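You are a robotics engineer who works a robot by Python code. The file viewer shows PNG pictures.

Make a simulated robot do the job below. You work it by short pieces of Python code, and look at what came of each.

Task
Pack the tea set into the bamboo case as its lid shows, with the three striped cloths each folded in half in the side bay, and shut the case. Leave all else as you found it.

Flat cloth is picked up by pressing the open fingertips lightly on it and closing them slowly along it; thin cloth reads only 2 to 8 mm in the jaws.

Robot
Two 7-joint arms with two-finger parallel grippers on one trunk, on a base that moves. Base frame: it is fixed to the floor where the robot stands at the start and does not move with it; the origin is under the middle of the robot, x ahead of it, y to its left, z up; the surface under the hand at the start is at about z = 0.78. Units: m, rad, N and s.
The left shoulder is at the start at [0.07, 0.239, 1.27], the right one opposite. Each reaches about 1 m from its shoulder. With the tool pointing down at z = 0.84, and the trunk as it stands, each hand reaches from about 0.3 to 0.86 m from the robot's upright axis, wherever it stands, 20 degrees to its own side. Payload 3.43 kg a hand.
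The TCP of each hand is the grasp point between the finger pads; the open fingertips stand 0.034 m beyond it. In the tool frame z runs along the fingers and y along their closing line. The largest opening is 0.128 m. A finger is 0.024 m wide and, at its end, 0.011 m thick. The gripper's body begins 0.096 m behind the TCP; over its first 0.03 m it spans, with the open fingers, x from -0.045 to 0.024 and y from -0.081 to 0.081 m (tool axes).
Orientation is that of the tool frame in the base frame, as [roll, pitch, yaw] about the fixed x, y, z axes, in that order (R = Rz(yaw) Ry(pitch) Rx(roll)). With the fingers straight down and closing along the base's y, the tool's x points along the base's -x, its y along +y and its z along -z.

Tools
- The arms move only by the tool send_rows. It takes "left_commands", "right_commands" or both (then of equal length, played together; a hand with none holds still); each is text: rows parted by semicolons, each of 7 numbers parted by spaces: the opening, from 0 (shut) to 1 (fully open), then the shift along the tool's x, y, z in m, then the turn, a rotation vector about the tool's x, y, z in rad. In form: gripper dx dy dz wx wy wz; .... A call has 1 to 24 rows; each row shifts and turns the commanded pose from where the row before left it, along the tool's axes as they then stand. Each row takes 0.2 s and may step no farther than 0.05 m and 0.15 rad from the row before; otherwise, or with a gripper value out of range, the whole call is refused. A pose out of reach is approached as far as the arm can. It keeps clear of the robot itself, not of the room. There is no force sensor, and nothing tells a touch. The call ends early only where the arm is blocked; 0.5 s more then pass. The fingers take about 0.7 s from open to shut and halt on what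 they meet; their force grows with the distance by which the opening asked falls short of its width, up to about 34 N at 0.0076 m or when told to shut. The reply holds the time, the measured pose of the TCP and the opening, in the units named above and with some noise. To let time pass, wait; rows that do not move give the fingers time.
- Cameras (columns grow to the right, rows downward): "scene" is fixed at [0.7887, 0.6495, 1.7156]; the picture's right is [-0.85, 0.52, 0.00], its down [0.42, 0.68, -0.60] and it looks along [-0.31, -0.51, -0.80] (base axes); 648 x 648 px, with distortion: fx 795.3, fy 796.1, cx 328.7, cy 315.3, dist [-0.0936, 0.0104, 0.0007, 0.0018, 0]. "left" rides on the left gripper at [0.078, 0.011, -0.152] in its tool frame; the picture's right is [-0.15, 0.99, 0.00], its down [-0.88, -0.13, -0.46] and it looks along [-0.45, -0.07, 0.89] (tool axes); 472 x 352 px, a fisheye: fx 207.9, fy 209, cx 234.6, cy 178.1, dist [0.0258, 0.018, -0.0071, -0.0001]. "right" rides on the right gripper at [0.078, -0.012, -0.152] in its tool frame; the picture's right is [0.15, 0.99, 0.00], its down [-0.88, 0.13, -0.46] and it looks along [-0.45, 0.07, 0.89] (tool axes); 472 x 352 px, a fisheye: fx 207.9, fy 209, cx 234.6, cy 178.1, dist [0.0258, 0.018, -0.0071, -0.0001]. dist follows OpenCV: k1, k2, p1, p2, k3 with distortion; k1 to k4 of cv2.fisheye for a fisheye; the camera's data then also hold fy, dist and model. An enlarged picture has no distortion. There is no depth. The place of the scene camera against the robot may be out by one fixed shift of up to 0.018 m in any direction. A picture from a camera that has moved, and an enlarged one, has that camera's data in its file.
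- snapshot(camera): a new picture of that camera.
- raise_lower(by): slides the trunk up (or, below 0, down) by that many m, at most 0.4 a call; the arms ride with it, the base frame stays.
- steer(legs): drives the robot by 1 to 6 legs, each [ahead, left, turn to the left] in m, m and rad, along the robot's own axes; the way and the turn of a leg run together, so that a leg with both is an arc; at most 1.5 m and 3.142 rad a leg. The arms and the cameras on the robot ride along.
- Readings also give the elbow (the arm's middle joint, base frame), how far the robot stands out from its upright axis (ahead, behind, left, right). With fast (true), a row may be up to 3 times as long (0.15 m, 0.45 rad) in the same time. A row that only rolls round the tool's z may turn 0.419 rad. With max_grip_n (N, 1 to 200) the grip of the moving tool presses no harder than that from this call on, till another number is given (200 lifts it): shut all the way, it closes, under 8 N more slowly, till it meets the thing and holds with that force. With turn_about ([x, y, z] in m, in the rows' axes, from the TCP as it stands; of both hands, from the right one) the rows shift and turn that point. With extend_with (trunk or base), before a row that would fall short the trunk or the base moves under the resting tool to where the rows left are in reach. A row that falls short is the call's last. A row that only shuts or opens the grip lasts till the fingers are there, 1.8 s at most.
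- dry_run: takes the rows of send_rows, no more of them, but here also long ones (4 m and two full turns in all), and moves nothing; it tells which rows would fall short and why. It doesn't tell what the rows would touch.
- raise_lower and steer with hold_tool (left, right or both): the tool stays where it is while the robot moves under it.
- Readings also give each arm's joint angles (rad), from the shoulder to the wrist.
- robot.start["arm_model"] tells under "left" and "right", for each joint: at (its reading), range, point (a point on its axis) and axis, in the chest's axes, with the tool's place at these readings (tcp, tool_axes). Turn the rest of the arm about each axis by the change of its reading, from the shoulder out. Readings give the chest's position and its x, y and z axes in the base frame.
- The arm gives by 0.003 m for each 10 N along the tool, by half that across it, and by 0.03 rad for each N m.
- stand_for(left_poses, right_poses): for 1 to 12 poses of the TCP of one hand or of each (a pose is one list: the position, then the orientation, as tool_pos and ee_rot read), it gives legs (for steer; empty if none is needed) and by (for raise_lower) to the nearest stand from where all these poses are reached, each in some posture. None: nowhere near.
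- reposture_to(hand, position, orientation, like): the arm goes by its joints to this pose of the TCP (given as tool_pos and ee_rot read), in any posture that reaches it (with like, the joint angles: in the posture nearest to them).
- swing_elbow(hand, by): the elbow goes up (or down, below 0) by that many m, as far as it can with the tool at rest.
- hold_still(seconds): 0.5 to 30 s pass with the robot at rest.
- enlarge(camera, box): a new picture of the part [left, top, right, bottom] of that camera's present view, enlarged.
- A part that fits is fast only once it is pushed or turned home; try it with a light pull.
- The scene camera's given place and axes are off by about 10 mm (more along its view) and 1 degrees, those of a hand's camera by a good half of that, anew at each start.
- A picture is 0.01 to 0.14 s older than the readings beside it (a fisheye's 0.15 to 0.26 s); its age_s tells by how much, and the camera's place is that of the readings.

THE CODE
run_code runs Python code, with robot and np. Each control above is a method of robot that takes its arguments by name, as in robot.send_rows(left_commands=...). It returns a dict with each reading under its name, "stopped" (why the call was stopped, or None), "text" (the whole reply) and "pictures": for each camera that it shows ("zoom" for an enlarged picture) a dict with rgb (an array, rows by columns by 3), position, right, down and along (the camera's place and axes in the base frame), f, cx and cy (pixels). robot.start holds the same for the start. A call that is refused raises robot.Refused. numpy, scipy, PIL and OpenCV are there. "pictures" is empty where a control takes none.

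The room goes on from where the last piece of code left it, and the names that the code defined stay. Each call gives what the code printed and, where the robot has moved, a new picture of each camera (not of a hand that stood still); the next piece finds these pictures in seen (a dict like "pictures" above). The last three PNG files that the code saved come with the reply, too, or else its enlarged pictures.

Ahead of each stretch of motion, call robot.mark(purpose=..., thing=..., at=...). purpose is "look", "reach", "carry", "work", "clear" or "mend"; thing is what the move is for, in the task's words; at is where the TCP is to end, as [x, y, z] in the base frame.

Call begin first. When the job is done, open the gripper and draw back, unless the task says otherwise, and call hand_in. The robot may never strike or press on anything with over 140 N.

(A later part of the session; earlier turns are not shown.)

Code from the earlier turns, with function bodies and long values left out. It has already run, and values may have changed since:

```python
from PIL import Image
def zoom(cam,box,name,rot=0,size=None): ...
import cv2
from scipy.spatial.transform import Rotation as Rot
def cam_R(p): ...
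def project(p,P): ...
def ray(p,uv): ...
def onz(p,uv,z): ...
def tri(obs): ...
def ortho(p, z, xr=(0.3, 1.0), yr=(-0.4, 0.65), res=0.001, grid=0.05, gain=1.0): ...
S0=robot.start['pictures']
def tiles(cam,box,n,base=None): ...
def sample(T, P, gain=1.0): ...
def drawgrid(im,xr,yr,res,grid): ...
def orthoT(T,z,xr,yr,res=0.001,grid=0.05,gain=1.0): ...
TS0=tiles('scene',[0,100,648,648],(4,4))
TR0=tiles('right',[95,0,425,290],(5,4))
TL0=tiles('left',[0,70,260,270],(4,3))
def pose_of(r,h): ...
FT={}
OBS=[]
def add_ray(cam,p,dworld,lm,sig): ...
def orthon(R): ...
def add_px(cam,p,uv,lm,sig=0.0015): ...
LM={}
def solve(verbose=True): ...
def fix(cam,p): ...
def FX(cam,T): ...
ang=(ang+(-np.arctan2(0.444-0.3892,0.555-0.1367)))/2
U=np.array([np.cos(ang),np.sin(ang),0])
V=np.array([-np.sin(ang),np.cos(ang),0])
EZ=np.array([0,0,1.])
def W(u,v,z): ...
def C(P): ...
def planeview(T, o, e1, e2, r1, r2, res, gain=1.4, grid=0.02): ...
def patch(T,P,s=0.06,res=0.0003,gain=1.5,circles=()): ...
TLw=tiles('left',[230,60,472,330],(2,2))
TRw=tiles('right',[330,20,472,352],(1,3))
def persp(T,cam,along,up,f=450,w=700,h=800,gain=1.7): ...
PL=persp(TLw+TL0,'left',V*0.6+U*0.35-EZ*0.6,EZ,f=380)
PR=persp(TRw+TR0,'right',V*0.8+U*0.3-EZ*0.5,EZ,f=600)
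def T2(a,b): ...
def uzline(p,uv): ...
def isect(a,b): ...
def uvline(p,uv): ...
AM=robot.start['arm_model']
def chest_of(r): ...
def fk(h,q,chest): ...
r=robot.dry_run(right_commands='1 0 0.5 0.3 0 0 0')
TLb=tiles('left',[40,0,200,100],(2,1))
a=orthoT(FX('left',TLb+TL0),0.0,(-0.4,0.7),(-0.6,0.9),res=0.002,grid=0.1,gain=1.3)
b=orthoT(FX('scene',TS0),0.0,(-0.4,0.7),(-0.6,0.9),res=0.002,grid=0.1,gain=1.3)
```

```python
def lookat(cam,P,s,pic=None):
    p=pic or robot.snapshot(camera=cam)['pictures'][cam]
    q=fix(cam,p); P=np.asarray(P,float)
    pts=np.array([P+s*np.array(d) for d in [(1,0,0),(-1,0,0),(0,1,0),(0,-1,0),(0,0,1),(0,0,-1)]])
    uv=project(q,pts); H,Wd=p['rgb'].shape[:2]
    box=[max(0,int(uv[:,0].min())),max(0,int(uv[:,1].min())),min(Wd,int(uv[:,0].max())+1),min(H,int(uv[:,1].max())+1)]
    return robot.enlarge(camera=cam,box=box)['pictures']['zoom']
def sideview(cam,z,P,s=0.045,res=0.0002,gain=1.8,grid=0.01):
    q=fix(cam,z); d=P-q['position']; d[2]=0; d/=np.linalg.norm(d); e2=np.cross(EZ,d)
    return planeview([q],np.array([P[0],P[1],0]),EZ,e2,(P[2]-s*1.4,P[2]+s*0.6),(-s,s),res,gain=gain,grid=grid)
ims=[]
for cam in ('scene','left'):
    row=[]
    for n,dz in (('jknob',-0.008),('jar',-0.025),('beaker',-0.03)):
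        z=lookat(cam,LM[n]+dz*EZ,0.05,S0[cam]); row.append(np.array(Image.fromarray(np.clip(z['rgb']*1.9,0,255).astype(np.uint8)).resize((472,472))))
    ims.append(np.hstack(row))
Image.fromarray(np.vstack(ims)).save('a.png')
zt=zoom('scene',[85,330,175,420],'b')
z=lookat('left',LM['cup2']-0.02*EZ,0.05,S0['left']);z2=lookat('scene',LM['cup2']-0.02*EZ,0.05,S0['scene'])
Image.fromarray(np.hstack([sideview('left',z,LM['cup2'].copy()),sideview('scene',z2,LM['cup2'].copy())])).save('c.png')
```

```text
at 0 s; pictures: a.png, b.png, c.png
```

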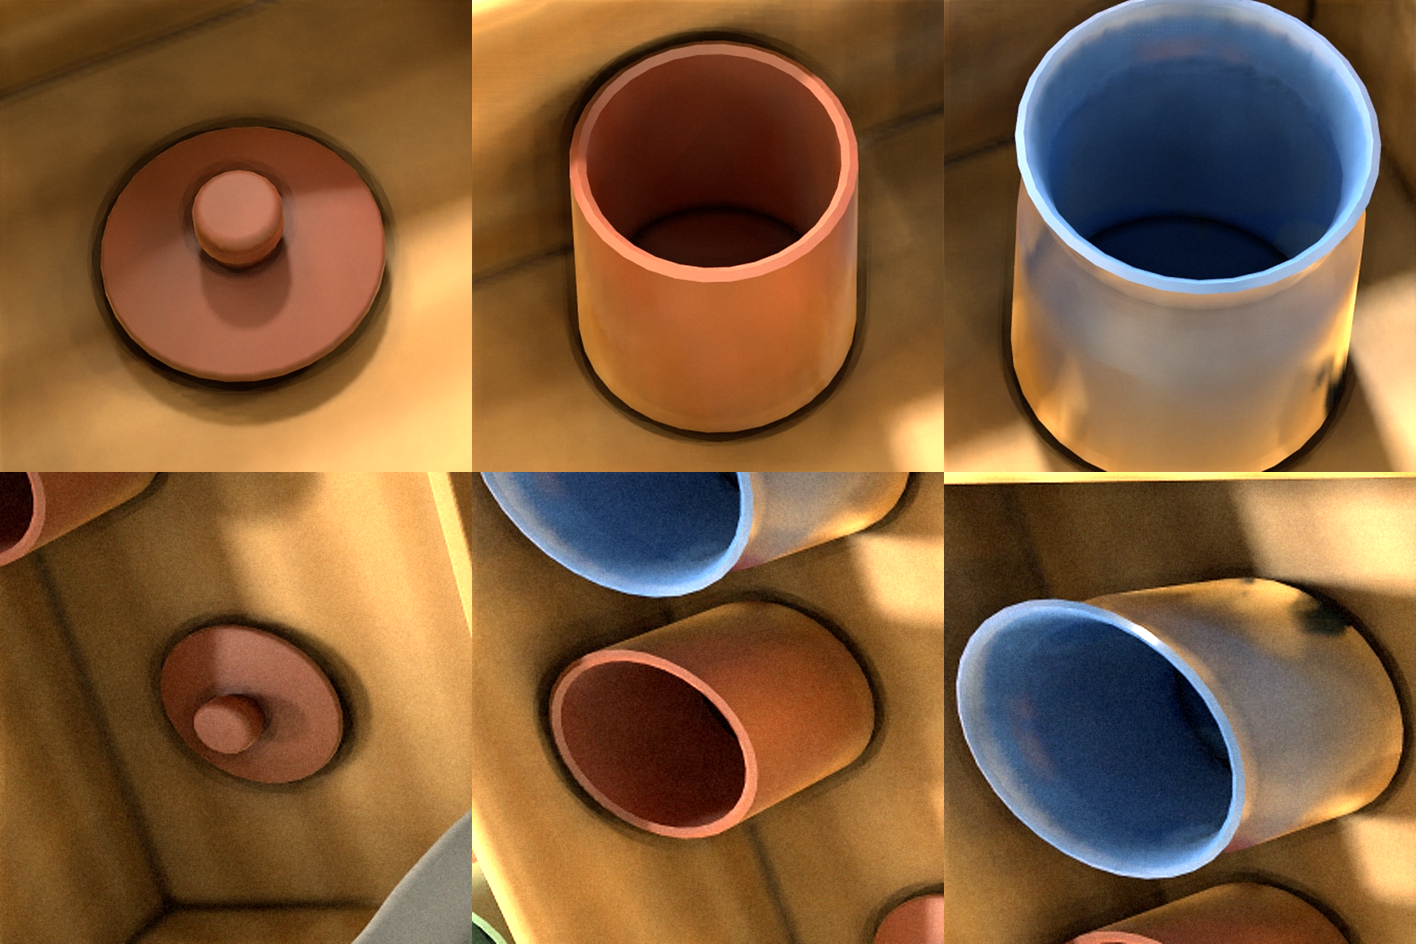

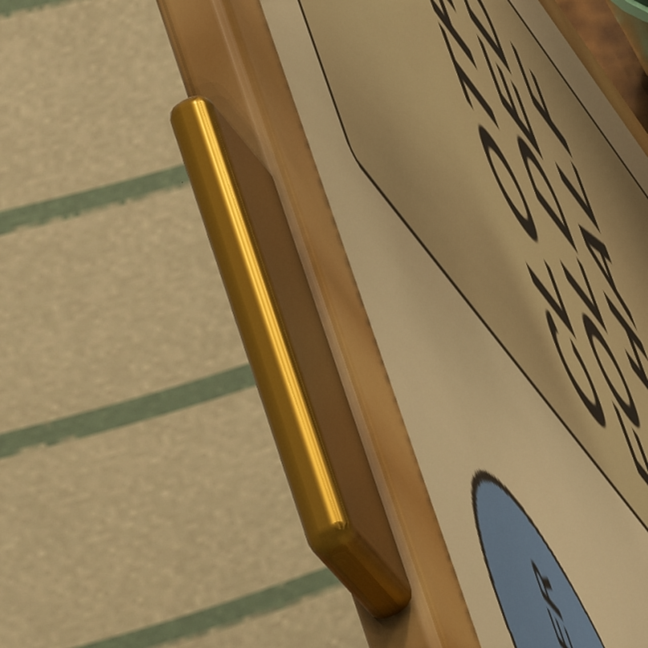

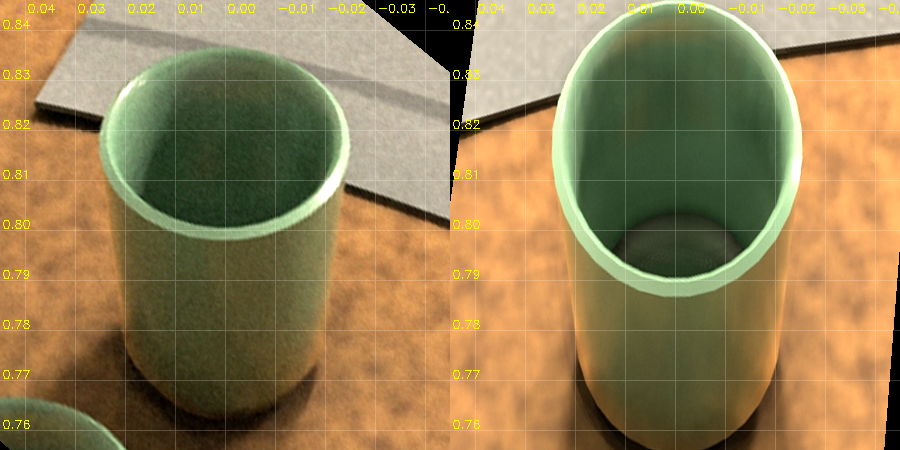

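```python
ims=[]
for n in ('jar','beaker','bowl'):
    row=[]
    for cam in ('scene','left'):
        z=lookat(cam,LM[n]-0.035*EZ,0.07,S0[cam]); row.append(sideview(cam,z,LM[n].copy()-0.02*EZ,s=0.05,res=0.0002,grid=0.01))
    ims.append(np.vstack(row))
Image.fromarray(np.hstack(ims)).save('a.png')
def circfit(T,P,r0,band=0.003,sign=0,res=0.0001,na=120,chan=None,show=False):
    P=np.array(P,float); r=r0
    for it in range(3):
        a=np.linspace(0,2*np.pi,na,endpoint=False); rr=np.arange(r-band,r+band,res)
        G=P+rr[None,:,None]*np.stack([np.cos(a),np.sin(a),0*a],-1)[:,None,:]
        im=sample(T,G).astype(np.float32)
        im=cv2.GaussianBlur(im,(0,0),sigmaX=2.5,sigmaY=0.6)
        g=np.gradient(im,axis=1)
        s=np.linalg.norm(g,axis=2) if sign==0 else sign*(g@np.array(chan if chan is not None else (0.33,0.34,0.33),np.float32))
        s[:,:3]=0;s[:,-3:]=0
        k=s.argmax(1); w=np.clip(s.max(1),0,None); w=np.minimum(w/np.percentile(w,60),1); re=rr[k]
        A=np.c_[np.cos(a),np.sin(a),np.ones(na)]; ww=w.copy()
        for j in range(10):
            x=np.linalg.lstsq(A*ww[:,None],re*ww,rcond=None)[0]; e=re-A@x; ww=w/np.sqrt(1+(e/(0.0006 if j<4 else 0.0003))**2)**(1 if j<4 else 2)
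        P[:2]+=x[:2]; r=x[2]; band=max(band*0.6,0.0012)
    return P,r,float(np.mean(np.abs(e)<0.0004))
for n,r0 in [('hA',.023),('hB',.023),('hC',.023),('hD',.023),('hE',.023),('hF',.023),('hJar',.027),('hBeak',.032),('hBowl',.038)]:
    print(n,[ (np.round(C(f[0])[:2],4).tolist(),round(f[1],4),round(f[2],2)) for f in [circfit(FX(c,T),LM[n],r0) for c,T in (('scene',TS0),('right',TR0),('left',TL0))]])
```

```text
hA [([0.1178, 0.3727], np.float64(0.0231), 0.59), ([0.1173, 0.3736], np.float64(0.0235), 0.89), ([0.1185, 0.3725], np.float64(0.0236), 0.94)]
hB [([0.0446, 0.3723], np.float64(0.0235), 0.93), ([0.0449, 0.3712], np.float64(0.0213), 0.4), ([0.0454, 0.3728], np.float64(0.0233), 0.86)]
hC [([0.1172, 0.2917], np.float64(0.0236), 0.87), ([0.1167, 0.291], np.float64(0.0213), 0.55), ([0.1184, 0.2916], np.float64(0.0236), 0.95)]
hD [([0.0444, 0.2917], np.float64(0.0235), 0.92), ([0.0444, 0.2915], np.float64(0.0214), 0.42), ([0.0457, 0.2916], np.float64(0.0236), 0.85)]
hE [([0.1173, 0.2122], np.float64(0.0225), 0.68), ([0.1168, 0.2136], np.float64(0.0233), 0.65), ([0.1179, 0.2118], np.float64(0.0226), 0.55)]
hF [([0.0447, 0.2119], np.float64(0.0226), 0.57), ([0.0451, 0.2111], np.float64(0.0224), 0.55), ([0.0454, 0.2114], np.float64(0.0231), 0.59)]
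hJar [([0.1878, 0.2272], np.float64(0.0266), 0.68), ([0.1868, 0.2262], np.float64(0.0259), 0.61), ([0.1891, 0.2258], np.float64(0.0276), 0.78)]
hBeak [([0.2661, 0.2272], np.float64(0.0315), 0.77), ([0.2661, 0.2282], np.float64(0.0325), 0.79), ([0.267, 0.2277], np.float64(0.0304), 0.58)]
hBowl [([0.2306, 0.3517], np.float64(0.0377), 0.85), ([0.2299, 0.3551], np.float64(0.038), 0.63), ([0.2317, 0.351], np.float64(0.0386), 0.89)]
at 0 s; pictures: a.png
```

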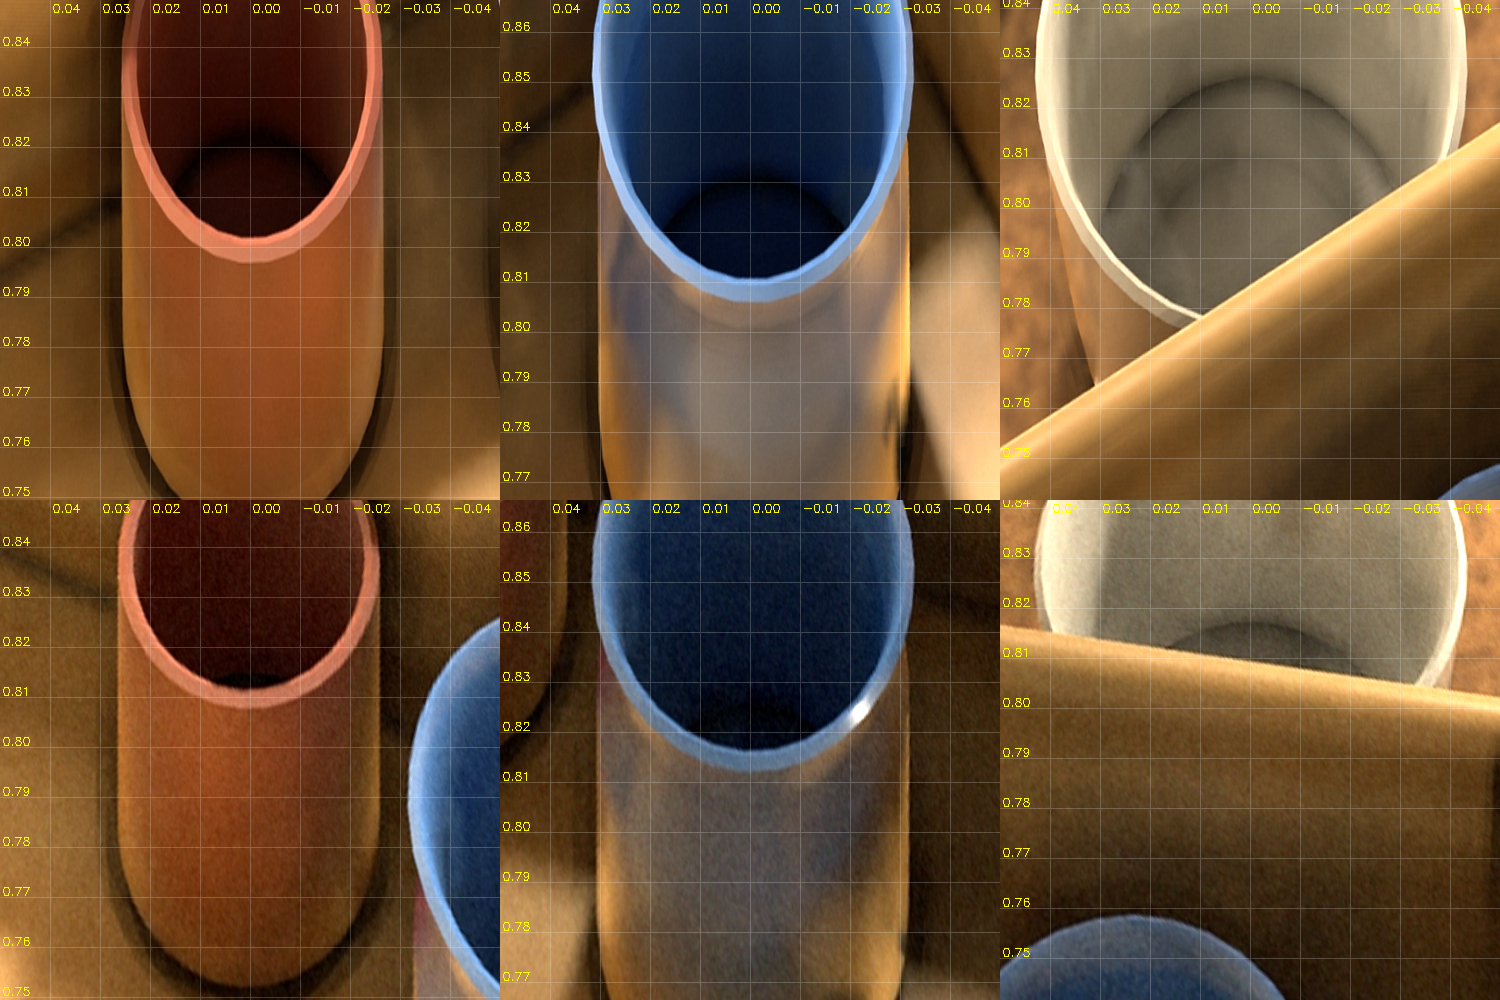

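```python
def Rdown(yaw_deg=0,pitch=0,roll=0):
    # tool pointing down, x along -U at yaw 0; yaw about vertical; then pitch about tool y, roll about tool x
    R0=np.c_[-U,V,-EZ]
    return Rot.from_rotvec(EZ*np.radians(yaw_deg)).as_matrix()@R0@Rot.from_euler('yx',[pitch,roll],degrees=True).as_matrix()
def jac(h,q,chest):
    p,R,pts,axs=fk(h,q,chest)
    return p,R,pts,np.vstack([np.cross(axs,p-pts).T,axs.T])
LIM={h:np.array(AM[h]['range']) for h in AM}
def swivel(h,pts):
    s,e,w=pts[1],pts[3],pts[5]; n=(w-s)/np.linalg.norm(w-s)
    up=EZ-n*n[2]; up/=np.linalg.norm(up); out=np.cross(up,n)*(1 if h=='left' else -1)
    d=e-s; return np.degrees(np.arctan2(d@out,d@up))  # 0 = elbow up, 90 = elbow out, 180 down
def ik(h,P,R,q0,chest,sw=None,iters=80):
    q=np.array(q0,float)
    for it in range(iters):
        p,Rc,pts,J=jac(h,q,chest)
        e=np.r_[P-p,Rot.from_matrix(R@Rc.T).as_rotvec()]
        if sw is not None:
            s0=swivel(h,pts); g=np.zeros(7)
            for i in range(4):
                qq=q.copy();qq[i]+=1e-4; g[i]=np.radians(((swivel(h,fk(h,qq,chest)[2])-s0+180)%360-180))/1e-4
            J=np.vstack([J,0.3*g]); e=np.r_[e,0.3*np.radians((sw-s0+180)%360-180)]
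        if np.linalg.norm(e)<1e-4: break
        dq=J.T@np.linalg.solve(J@J.T+1e-4*np.eye(len(e)),e)
        dq*=min(1,0.4/np.abs(dq).max()); q=np.clip(q+dq,LIM[h][:,0],LIM[h][:,1])
    return q,float(np.linalg.norm(e))
ch=chest_of(robot.start)
for h in AM: print(h,swivel(h,fk(h,robot.start[h+'_joint angles'],ch)[2]))
rng=np.random.default_rng(0)
sols=[]
for sw in (40,70,100):
  for k in range(12):
    q,e=ik('left',W(0.0637,0.0634,0.95),Rdown(0),rng.uniform(LIM['left'][:,0],LIM['left'][:,1]),ch,sw=sw,iters=60)
    if e<1e-3 and not any(np.abs(q-s).max()<0.05 for s in sols): sols.append(q); print(sw,q.round(2),C(fk('left',q,ch)[2][3]).round(2))
```

```text
left -91.85473702030475
right 100.35675578217504
70 [ 1.75  0.72 -2.07  2.23 -1.7   1.19 -1.76] [-0.03  0.36  1.32]
70 [ 1.75  0.72 -2.07  2.23  1.44 -1.19  1.38] [-0.03  0.36  1.32]
100 [ 1.19  0.78 -1.36  2.23  1.32 -1.68  1.29] [-0.06  0.38  1.16]
at 0 s; pictures: none, as the robot has not moved
```

```python
ST=dict(robot.start); GR={'left':1.0,'right':1.0}
def upd(r):
    for k,v in r.items():
        if k not in('pictures',): ST[k]=v
    if r.get('stopped'): print('STOPPED:',r['stopped'])
    return r
def cur(h): return pose_of(ST,h)
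def show(*hs):
    for h in hs or ('left','right'):
        p,R=cur(h); rel=Rot.from_matrix(Rdown(0).T@R).as_euler('ZYX',degrees=True)
        q=ST[h+'_joint angles']
        print(h,'uvz',C(p).round(4),'yaw %.1f p %.1f r %.1f'%(-rel[0],rel[1],rel[2]),'open',ST[h+'_opening'],'q',q,'elbow',C(np.array(ST[h+'_elbow'])).round(2),'sw %.0f'%swivel(h,fk(h,q,chest_of(ST))[2]))
    print('t',ST['time'],'chest',ST['chest position'],'base',ST['robot x, y, heading'])
from scipy.spatial.transform import Slerp
def dense(P0,R0,g0,wps):
    # wps: (P,R,g,blend radius); returns dense P,R,g
    Ps=[P0]+[np.asarray(w[0],float) for w in wps]; Rs=[R0];gs=[g0]
    for w in wps: Rs.append(Rs[-1] if w[1] is None else w[1]); gs.append(gs[-1] if w[2] is None else w[2])
    n=len(wps); s=np.linspace(0,n,n*200+1); Ps=np.array(Ps)
    lin=lambda t:np.stack([np.interp(t,np.arange(n+1),Ps[:,k]) for k in range(3)],-1)
    P=lin(s); L=np.maximum(np.linalg.norm(np.diff(Ps,axis=0),axis=1),1e-9)
    for i in range(1,n):
        b=wps[i-1][3] if len(wps[i-1])>3 else 0.04
        if b<=0: continue
        a1=min(b/L[i-1],0.5 if i>1 else 0.9);a2=min(b/L[i],0.5 if i<n-1 else 0.9)
        m=(s>=i-a1)&(s<=i+a2); t=np.where(s[m]<i,0.5*(s[m]-i+a1)/a1,0.5+0.5*(s[m]-i)/a2)[:,None]
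        P[m]=(1-t)**2*lin(np.array(i-a1))+2*t*(1-t)*Ps[i]+t*t*lin(np.array(i+a2))
    R=Slerp(np.arange(n+1),Rot.from_matrix(np.array(Rs)))(s)
    return P,R,np.interp(s,np.arange(n+1),gs)
def timing(Ds,vmax=0.045,wmax=0.13,v0=0.3,v1=0.25,acc=0.35):
    c=0
    for P,R,g in Ds:
        c=np.maximum(c,np.maximum(np.linalg.norm(np.diff(P,axis=0),axis=1)/vmax,(R[:-1].inv()*R[1:]).magnitude()/wmax))
    S=np.r_[0,np.cumsum(c+1e-9)]; mid=(S[1:]+S[:-1])/2
    v=np.minimum(1,np.minimum(np.sqrt((v0*0.5)**2+2*acc*mid),np.sqrt((v1*0.5)**2+2*acc*0.7*(S[-1]-mid))))
    T=np.r_[0,np.cumsum((c+1e-9)/v)]; N=max(1,int(np.ceil(T[-1])))
    return np.interp(np.arange(1,N+1)*T[-1]/N,T,np.arange(len(T)))
def resamp(D,ix):
    P,R,g=D; k=np.arange(len(P))
    return np.stack([np.interp(ix,k,P[:,j]) for j in range(3)],-1),Slerp(k,R)(np.clip(ix,0,k[-1])).as_matrix(),np.interp(ix,k,g)
def torows(P0,R0,P,R,g):
    out=[]
    for p,r,gg in zip(P,R,g):
        d=R0.T@(p-P0); w=Rot.from_matrix(R0.T@r).as_rotvec(); out.append('%.4f '%gg+' '.join('%.5f'%x for x in np.r_[d,w])); P0,R0=p,r
    return out
def plan(paths,gjump=False,**kw):
    Ds={h:dense(*cur(h),(w[0][2] if gjump and w[0][2] is not None else GR[h]),w) for h,w in paths.items()}
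    ix=timing(list(Ds.values()),**kw)
    return {h:resamp(D,ix) for h,D in Ds.items()}
def run(tr,dry=False,**kw):
    rows={h:torows(*cur(h),*t) for h,t in tr.items()}; n=len(next(iter(rows.values())))
    if dry:
        st=max(1,int(np.ceil(n/24))); ii=list(range(n-1,-1,-st))[::-1]
        rows={h:torows(*cur(h),t[0][ii],t[1][ii],t[2][ii]) for h,t in tr.items()}
        t=robot.dry_run(**{h+'_commands':'; '.join(r) for h,r in rows.items()})['text']; print('dry',n,'rows:',t); return t
    for i in range(0,n,24):
        r=upd(robot.send_rows(**{h+'_commands':'; '.join(x[i:i+24]) for h,x in rows.items()},**kw))
        for h in tr: GR[h]=float(tr[h][2][min(i+23,n-1)])
        if r['stopped']: print(r['text']); break
    return r
def mv(h,wps,dry=False,send={},**kw): return run(plan({h:wps},**kw),dry=dry,**send)
def grip(h,width,n=1,**kw):
    g=float(np.clip(width/0.128,0,1)); r=upd(robot.send_rows(**{h+'_commands':'; '.join(['%.4f 0 0 0 0 0 0'%g]*n)},**kw)); GR[h]=g; return r
def G(w): return w/0.128
def eul(R): return Rot.from_matrix(R).as_euler('xyz').tolist()
wp=[(W(0.13,-0.43,1.10),Rdown(0),None)]
t=mv('right',wp,dry=True)
```

```text
dry 12 rows: every row is in reach
at 0 s; pictures: scene
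```

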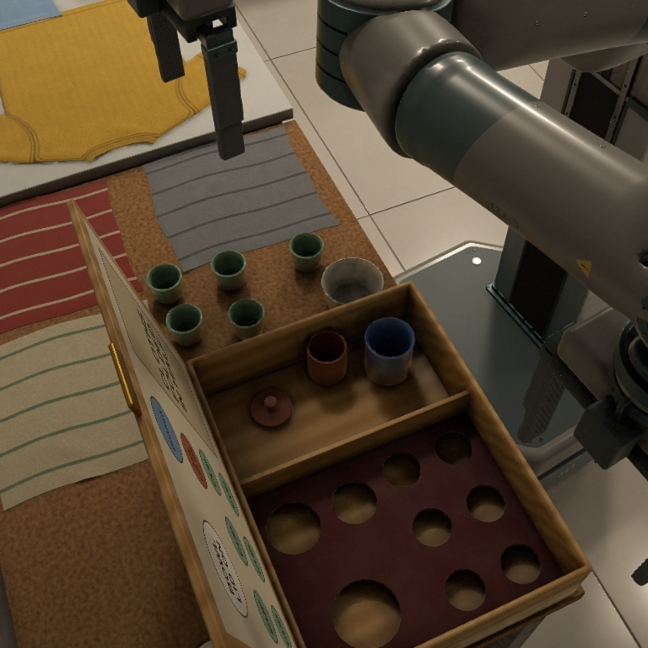

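```python
def chest_at(u,v,z=1.2695,head=0.0):
    R=Rot.from_rotvec(EZ*(ang+np.radians(head))).as_matrix(); P=W(u,v,z)+R@np.array([0.009,0,0]); return P,R
def Rdir(d,xhint):
    d=np.array(d,float);d/=np.linalg.norm(d); x=np.array(xhint,float);x=x-d*(x@d);x/=np.linalg.norm(x); return np.c_[x,np.cross(d,x),d]
qA=np.array([1.19,0.78,-1.36,2.23,-1.82,1.68,-1.85]);qB=np.array([1.19,0.78,-1.36,2.23,1.32,-1.68,1.29])
ch2=chest_at(-0.2,-0.08)
tests=[('beaker',W(0.064,0.063,0.87),Rdown(0),ch),('beakerUp',W(0.064,0.063,1.0),Rdown(0),ch),('hBeak',W(0.266,0.227,0.87),Rdown(0),ch),
('jar-80',W(0.138,0.033,0.86),Rdown(-80),ch),('jar+80',W(0.138,0.033,0.86),Rdown(80),ch),('hJar-80',W(0.188,0.227,0.86),Rdown(-80),ch),('hJar+80',W(0.188,0.227,0.86),Rdown(80),ch),
('hB-45',W(0.045,0.372,0.85),Rdown(-45),ch),('hF45',W(0.045,0.212,0.85),Rdown(45),ch),('cup4',W(0.296,-0.18,0.84),Rdown(0),ch),
('behind',W(0.41,0.35,0.82),Rdir(-V-EZ*0.8,EZ),ch2),('red90',W(0.452,-0.245,0.81),Rdown(90),ch2),('grey90',W(0.136,-0.245,0.81),Rdown(90),ch2),('bayfar',W(0.25,0.13,0.83),Rdown(0),ch2)]
for n,P,R,c in tests:
    s=''
    for q0 in (qA,qB):
        q,e=ik('left',P,R,q0,c,sw=90); s+=' %s e%.3f'%(q.round(2),e)
    print(n,s)
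```

```text
beaker  [ 1.23  0.77 -1.64  2.16 -1.95  1.46 -1.85] e0.000 [ 1.23  0.77 -1.64  2.16  1.19 -1.46  1.29] e0.000
beakerUp  [ 1.5   0.79 -1.59  2.26 -1.65  1.55 -1.81] e0.000 [ 1.5   0.79 -1.59  2.26  1.49 -1.55  1.34] e0.000
hBeak  [ 1.28  0.72 -1.52  1.35 -1.75  1.39 -2.63] e0.000 [ 1.28  0.72 -1.52  1.35  1.39 -1.39  0.51] e0.000
jar-80  [ 1.27  0.63 -1.65  1.91 -1.89  1.41 -3.  ] e0.343 [ 1.27  0.63 -1.65  1.91  1.25 -1.41 -0.2 ] e0.000
jar+80  [ 1.27  0.63 -1.65  1.91 -1.89  1.41 -0.55] e0.000 [ 1.27  0.63 -1.65  1.91  1.25 -1.41  2.59] e0.000
hJar-80  [ 1.2   0.88 -1.49  1.65 -1.82  1.39 -3.  ] e0.879 [ 1.2   0.88 -1.48  1.65  1.32 -1.39 -0.74] e0.000
hJar+80  [ 1.2   0.88 -1.48  1.65 -1.82  1.39 -1.09] e0.000 [ 1.2   0.88 -1.48  1.65  1.32 -1.39  2.05] e0.000
hB-45  [ 0.64  1.25 -0.93  1.84 -1.89  1.4  -3.  ] e0.529 [ 0.64  1.25 -0.92  1.84  1.25 -1.4  -0.39] e0.000
hF45  [ 0.95  1.09 -1.34  2.1  -1.98  1.43 -1.48] e0.000 [ 0.95  1.09 -1.34  2.1   1.17 -1.43  1.66] e0.000
cup4  [ 1.32 -0.03 -1.7   1.04 -1.73  1.34 -2.17] e0.000 [ 1.32 -0.03 -1.7   1.04  1.41 -1.34  0.97] e0.000
behind  [ 0.88  0.91 -1.17  0.87 -0.87  1.4  -1.92] e0.000 [ 0.88  0.91 -1.17  0.87  2.27 -1.4   1.22] e0.000
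red90  [ 1.26 -0.27 -1.75  0.71 -1.69  1.29 -0.55] e0.000 [ 1.26 -0.27 -1.75  0.71  1.45 -1.29  2.6 ] e0.000
grey90  [ 1.25 -0.17 -1.94  1.8  -1.95  1.35  0.5 ] e0.000 [ 1.25 -0.17 -1.94  1.8   1.19 -1.35  3.  ] e0.640
bayfar  [ 1.11  0.82 -1.62  2.15 -2.05  1.43 -1.77] e0.000 [ 1.11  0.82 -1.62  2.15  1.1  -1.43  1.37] e0.000
at 0 s; pictures: none, as the robot has not moved
```

```python
robot.mark(purpose='clear',thing='room over the cups for the left hand',at=wp[0][0].tolist())
r=mv('right',wp); show()
P=W(0.0637,0.0634,1.03); R=Rdown(0)
q,e=ik('left',P,R,qA,chest_of(ST),sw=90); print(q,e)
robot.mark(purpose='reach',thing='beaker',at=W(0.0637,0.0634,0.87).tolist())
try:
    r=upd(robot.reposture_to(hand='left',position=P.tolist(),orientation=eul(R),like=q.tolist())); print(r['text'])
except robot.Refused as ex: print('refused',ex)
show()
```

```text
left uvz [0.0722 0.4093 1.1376] yaw 7.4 p 0.1 r -0.0 open 0.1279 q [1.693, -0.168, 1.431, 1.773, 1.421, 1.703, 1.517] elbow [0.1  0.08 1.33] sw -92
right uvz [ 0.1297 -0.4318  1.1   ] yaw 0.3 p 0.0 r -0.1 open 0.1279 q [1.67, 1.084, -1.478, 2.246, -1.424, 1.679, -1.845] elbow [ 0.   -0.75  1.3 ] sw 94
t 3.6 chest [0.0051, -0.0009, 1.2698] base [-0.0032, 0.0011, 0.0]
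[ 1.55827032  0.80066949 -1.57071207  2.2601579  -1.58234662  1.56796885
 -1.81085028] 4.045207794418837e-07
time: 12.9
left_tool_pos: [0.4608, 0.1913, 1.0303]
left_ee_rot: [3.14, 0.0, 3.009]
left_opening: 0.1279
left_joint angles: [1.539, 0.798, -1.534, 2.276, -1.581, 1.597, -1.796]
left_elbow: [0.392, 0.523, 1.26]
right_tool_pos: [0.4616, -0.3075, 1.1002]
right_ee_rot: [3.14, 0.0, 3.018]
right_opening: 0.1279
right_joint angles: [1.674, 1.084, -1.477, 2.246, -1.421, 1.682, -1.845]
right_elbow: [0.298, -0.603, 1.295]
trunk travel left (down, up): [-0.75, 0.19]
robot x, y, heading: [-0.0032, 0.0011, 0.0]
stands out: [0.51, 0.3, 0.59, 0.67]
chest position: [0.0045, -0.0005, 1.2682]
chest axes: [[1.0, 0.0, -0.0035], [0.0, 1.0, 0.0004], [0.0035, -0.0004, 1.0]]
left uvz [0.064  0.0634 1.0303] yaw -0.2 p 0.0 r -0.1 open 0.1279 q [1.539, 0.798, -1.534, 2.276, -1.581, 1.597, -1.796] elbow [-0.05  0.38  1.26] sw 91
right uvz [ 0.1289 -0.4312  1.1002] yaw 0.3 p 0.0 r -0.1 open 0.1279 q [1.674, 1.084, -1.477, 2.246, -1.421, 1.682, -1.845] elbow [ 0.   -0.75  1.3 ] sw 94
t 12.9 chest [0.0045, -0.0005, 1.2682] base [-0.0032, 0.0011, 0.0]
at 13 s; pictures: scene, right, left
```

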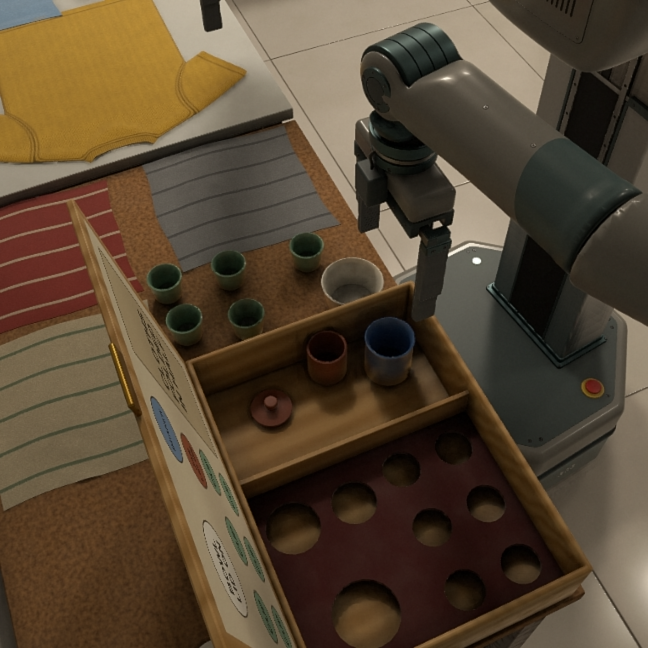

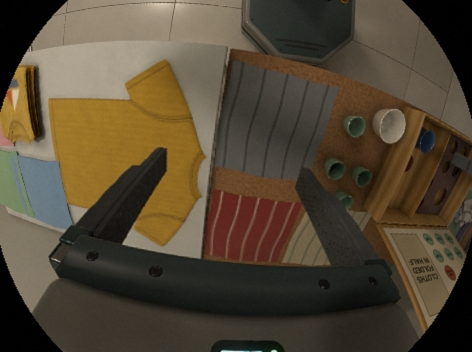

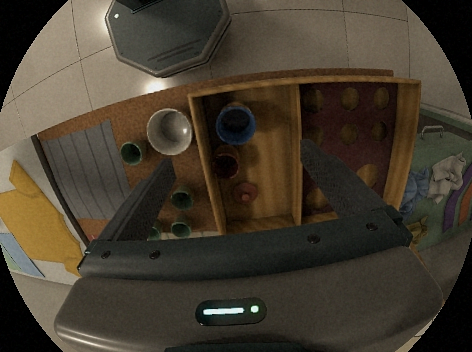

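```python
TL1=tiles('left',[100,70,410,245],(5,3)); TR1=tiles('right',[205,45,472,280],(4,3))
RAD={'cup1':.025,'cup2':.025,'cup3':.025,'cup4':.025,'cup5':.025,'bowl':.043,'beaker':.032,'jar':.026,'jknob':.008,'hA':.0236,'hB':.0236,'hC':.0236,'hD':.0236,'hE':.0236,'hF':.0236,'hJar':.0276,'hBeak':.0325,'hBowl':.0386}
def sheet(cam,T,names,s=0.05,res=0.00033,nc=5,gain=1.7):
    T=FX(cam,T); ims=[]
    for n in names:
        im=patch(T,LM[n],s=s,res=res,gain=gain,circles=(RAD.get(n,0.003),)); cv2.putText(im,n,(3,14),0,0.5,(255,255,255),1); ims.append(im)
    while len(ims)%nc: ims.append(np.zeros_like(ims[0]))
    return np.vstack([np.hstack(ims[i:i+nc]) for i in range(0,len(ims),nc)])
Image.fromarray(sheet('left',TL1,['cup1','cup3','cup5','bowl','beaker','jar','jknob','c_nr','g_nl','hA','hB','hC','hD','hF','hBowl'])).save('a.png')
Image.fromarray(sheet('right',TR1,['cup1','cup2','cup3','bowl','beaker','c_nr','c_fr','g_nl','g_nr','g_fl','g_fr','r_nr','r_fr','b_fl','b_nr'])).save('b.png')
```

```text
at 13 s; pictures: a.png, b.png
```

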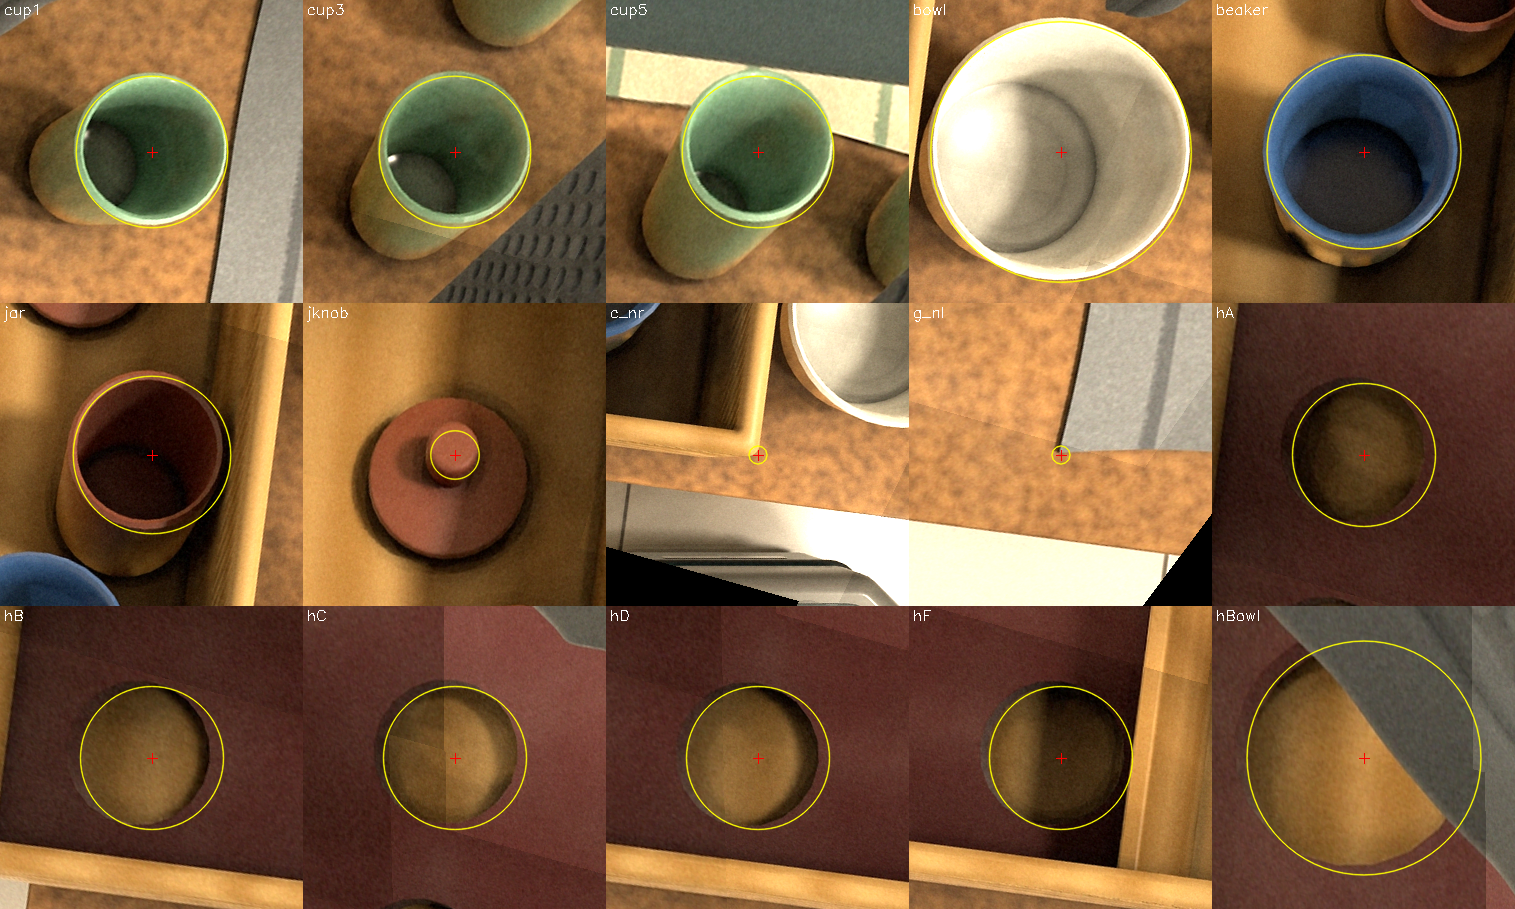

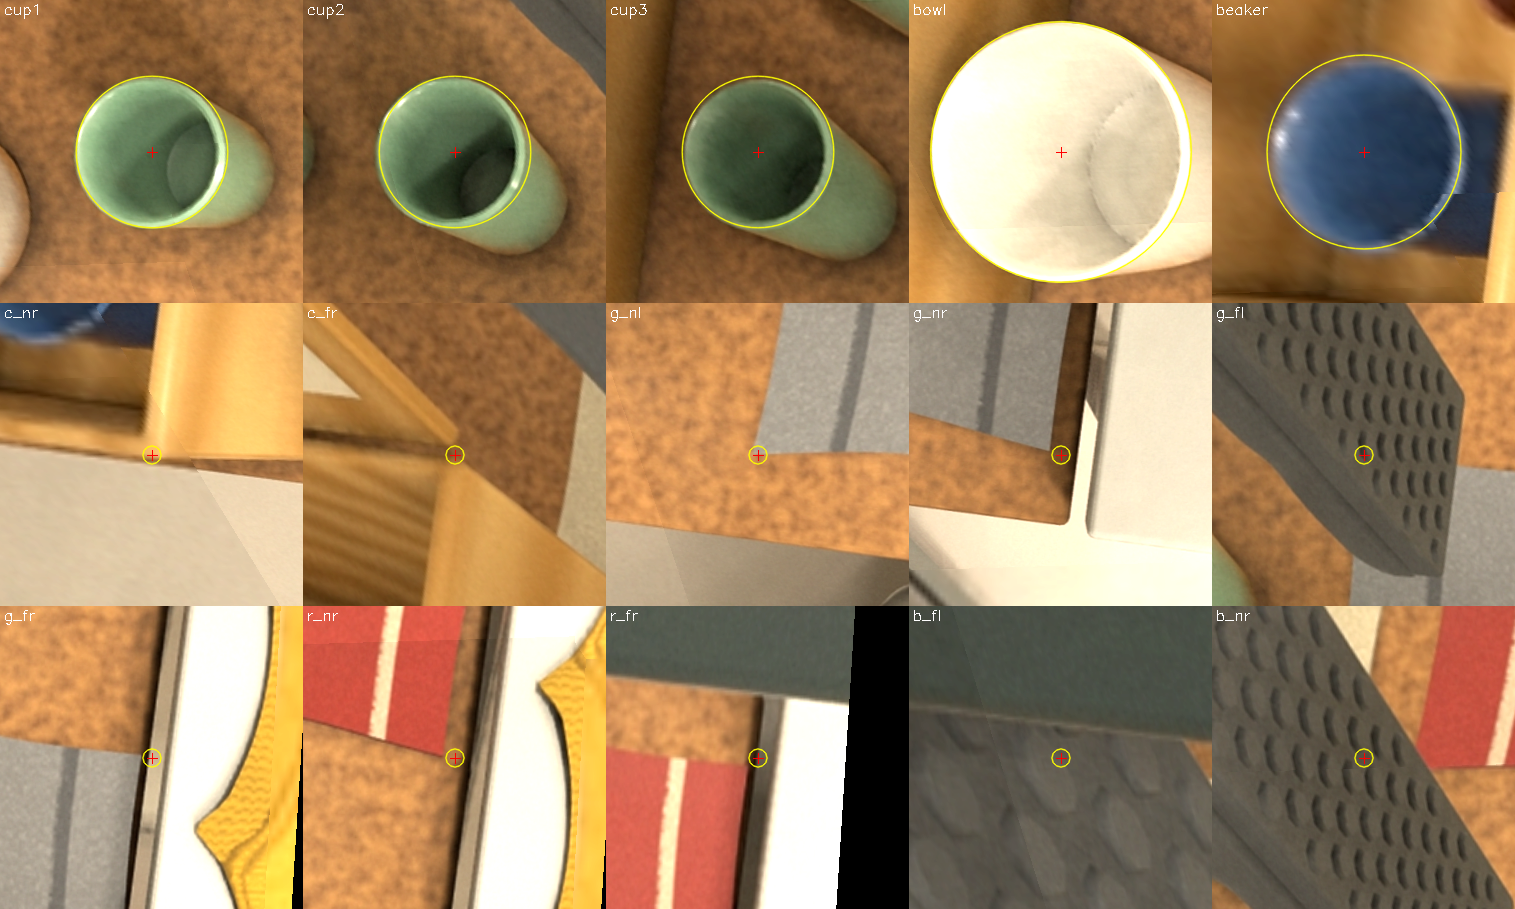

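```python
def add_patch(cam,p,offs,res=0.00033,sig=0.0012):
    q=fix(cam,p); Rf=cam_R(q); Rt=orthon(cam_R(p))
    for n,(dx,dy) in offs.items():
        P=LM[n]+np.array([-dy*res,-dx*res,0]); d=Rf@(P-q['position']); d/=np.linalg.norm(d)
        OBS.append((cam,np.array(p['position'],float),Rt,d,n,sig))
add_patch('left',TL1[0],{'cup1':(0.5,-3),'cup3':(1,-5),'cup5':(1,-6),'bowl':(-2,-3.5),'beaker':(-4,-1.5),'jar':(-4.5,-5.5),'jknob':(-2,-6),'c_nr':(-3,-3),'g_nl':(0,-4),'hA':(-10,-5.5),'hB':(-11,-3),'hC':(-9,-6),'hD':(-10,-5),'hF':(-8,-5)})
add_patch('right',TR1[0],{'cup1':(-2,0.5),'cup2':(-4,1),'cup3':(-3,1.5),'bowl':(0,0),'beaker':(4,4),'g_nl':(-2,0),'g_nr':(-11,-4),'r_nr':(-11,-3),'r_fr':(-12,8)})
solve()
```

```text
scene [-27.5  19.2  11.1] [-0.92 -0.5  -0.05]
left [-2.   1.4  0.7] [-0.4   0.17 -0.2 ]
right [ 0.5 -6.4  5.4] [ 0.03  0.31 -0.22]
b_fl [0.9763 0.1183 0.7798] sd [1.5 1.2 1.3] err [0.7 1.1]
b_nr [ 0.6915 -0.0894  0.7803] sd [1.1 1.6 1.4] err [0.5 1. ]
beaker [0.4608 0.1925 0.8577] sd [0.7 0.5 1. ] err [0.5 0.5 0.5 0.1 0.7]
bowl [0.4428 0.0743 0.8332] sd [0.7 0.5 1. ] err [0.6 0.2 0.5 0.2 0.2]
c_fr [0.7006 0.0977 0.8693] sd [0.9 0.8 1.4] err [1.  0.9 0.8]
c_nr [0.3904 0.1379 0.8701] sd [0.6 0.5 1.3] err [0.4 0.4 0.4 0.1]
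cup1 [ 0.459  -0.0256  0.821 ] sd [0.7 0.6 0.9] err [0.1 0.5 0.8 0.3 0.4]
cup2 [ 0.5709 -0.0548  0.8212] sd [0.8 0.7 1. ] err [0.6 0.3 0.7 0.2]
cup3 [0.5896 0.0369 0.8214] sd [0.8 0.6 0.9] err [0.3 0.2 0.9 0.5 0.4]
cup4 [ 0.6599 -0.0799  0.8215] sd [0.9 1.  1.2] err [0.4 0.2 0. ]
cup5 [ 6.663e-01 -2.000e-04  8.212e-01] sd [0.9 0.8 1.1] err [0.2 0.4 0.7 0.4]
g_fl [ 0.6241 -0.1058  0.7808] sd [1.  1.  1.3] err [0.6 0.3 0.8]
g_fr [ 0.588  -0.3522  0.7802] sd [1.  1.6 1.4] err [0.8 0.7 0.8]
g_nl [ 0.3762 -0.0663  0.7798] sd [0.7 0.6 1. ] err [1.4 0.6 0.4 0.6 0.7]
g_nr [ 0.3393 -0.312   0.7803] sd [0.7 0.7 1.2] err [1.  0.9 0.6 0.1]
hA [0.5546 0.4912 0.8033] sd [1.  0.7 1.1] err [0.2 0.4 0.3 0. ]
hB [0.4826 0.5003 0.8025] sd [1.  0.7 1.1] err [0.8 0.7 0.6 0.3]
hBeak [0.6825 0.3281 0.8031] sd [1.1 0.9 1.2] err [0. 0.]
hBowl [0.6627 0.4558 0.8031] sd [1.1 0.7 1.2] err [0.2 1.1 0.4]
hC [0.544  0.412  0.8035] sd [0.9 0.6 1.1] err [0.1 0.7 0.6 0.1]
hD [0.4731 0.4211 0.8032] sd [0.9 0.6 1.1] err [0.1 0.2 0.5 0.1]
hE [0.5338 0.3323 0.8028] sd [1.  0.9 1.3] err [0.5 0.4]
hF [0.4623 0.3417 0.803 ] sd [0.9 0.6 1.1] err [0.4 0.7 0.2]
hJar [0.605  0.3381 0.8029] sd [1.  0.7 1.2] err [0.6 0.7 0.9]
jar [0.5313 0.153  0.8419] sd [0.8 0.6 1.2] err [0.1 0.6 0.3 0.3]
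jknob [0.6247 0.1692 0.8096] sd [0.9 0.6 1.2] err [0.6 0.5 1.2 0.2]
r_fr [ 0.9016 -0.3923  0.7803] sd [1.6 1.3 1.3] err [0.7 2.2 0.8]
r_nr [ 0.6514 -0.3533  0.7805] sd [1.  0.9 1.2] err [1.2 1.  0.4 0.2]
fixed [0.3 0.1 0.2 0.5 0.4 0.2 0.5 0.5]
at 13 s; pictures: none, as the robot has not moved
```

```python
CO=np.array([LM['c_nr'][0],LM['c_nr'][1],0.])
def xy(P,z): return np.array([P[0],P[1],z])
B=LM['beaker']; zg=0.867
robot.mark(purpose='reach',thing='beaker',at=xy(B,zg).tolist())
mv('left',[(xy(B,0.93),Rdown(0),G(0.077),0),(xy(B,zg),None,None)],vmax=0.035)
show('left')
def inhand(h,Pw,r,s=0.055,gain=1.7,res=0.0002):
    z=lookat(h,Pw,s); q=fix(h,z); f=circfit([q],Pw,r,band=0.002)
    return z,patch([q],Pw,s=s,res=res,gain=gain,circles=(r,)),f
z,im,f=inhand('left',B,0.032); print(f[0]-B,f[1:]); Image.fromarray(im).save('a.png')
```

```text
left uvz [0.0623 0.0628 0.8663] yaw 0.2 p 0.0 r 0.0 open 0.077 q [1.257, 0.777, -1.688, 2.169, -1.953, 1.424, -1.833] elbow [-0.06  0.37  1.16] sw 88
t 14.9 chest [0.0045, -0.0006, 1.2697] base [-0.0032, 0.0011, 0.0]
[-0.00178805  0.00101451  0.        ] (np.float64(0.031465408426470366), 1.0)
at 15 s; pictures: scene, left, a.png
```

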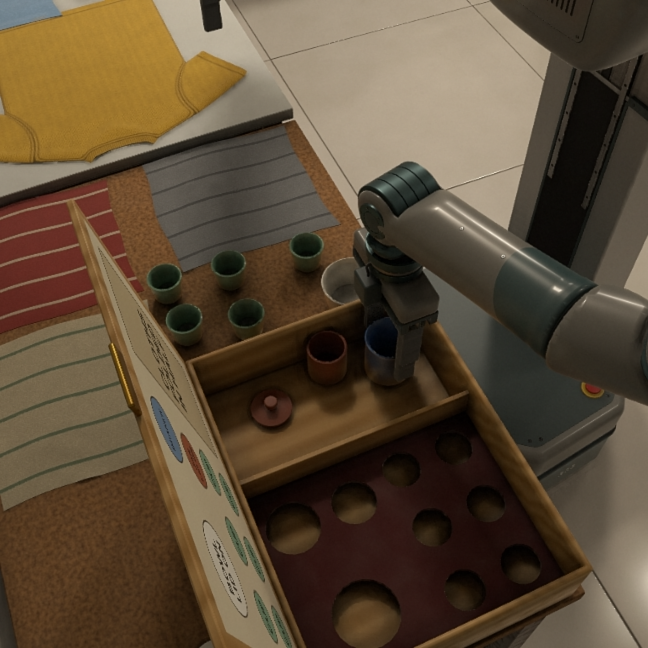

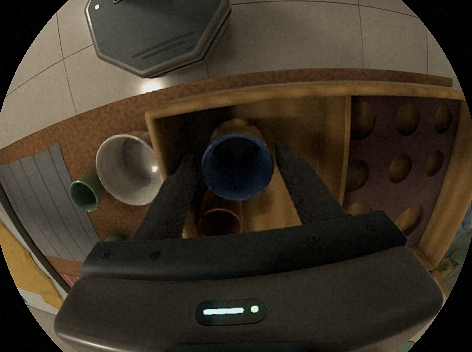

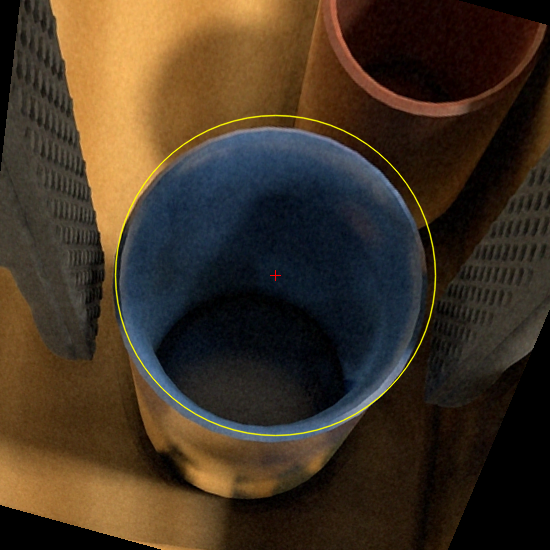

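```python
TL2=tiles('left',[60,70,440,245],(5,2))
Image.fromarray(sheet('left',TL2,['cup1','bowl','beaker','jar','c_nr','g_nl','hA','hB','hC','hD'])).save('a.png')
for n in ['cup1','bowl','beaker']:
    f=circfit(FX('left',TL2),LM[n],RAD[n],band=0.0025); print(n,((f[0]-LM[n])*1000).round(1),f[1:])
p,R=cur('left'); row=[]; w=ST['left_opening']/2
for s in (-1,1):
    z=lookat('left',p+R@np.array([0,s*w,0.03]),0.02); FT['left2',s]=z
    im=np.clip(z['rgb']*2.0,0,255).astype(np.uint8).copy()
    for x in (-0.0117,0.0117):
        q=project(fix('left',z),p+R@np.array([x,s*w,0.034])); cv2.circle(im,tuple(int(round(v)) for v in q),2,(255,0,0),-1)
    row.append(im)
Image.fromarray(np.hstack(row)).save('b.png')
```

```text
cup1 [-0.9  2.5  0. ] (np.float64(0.023256762847311575), 0.8833333333333333)
bowl [-1.   1.5  0. ] (np.float64(0.04161487100222018), 0.49166666666666664)
beaker [-1.8  1.   0. ] (np.float64(0.03146208469520701), 1.0)
at 15 s; pictures: a.png, b.png
```

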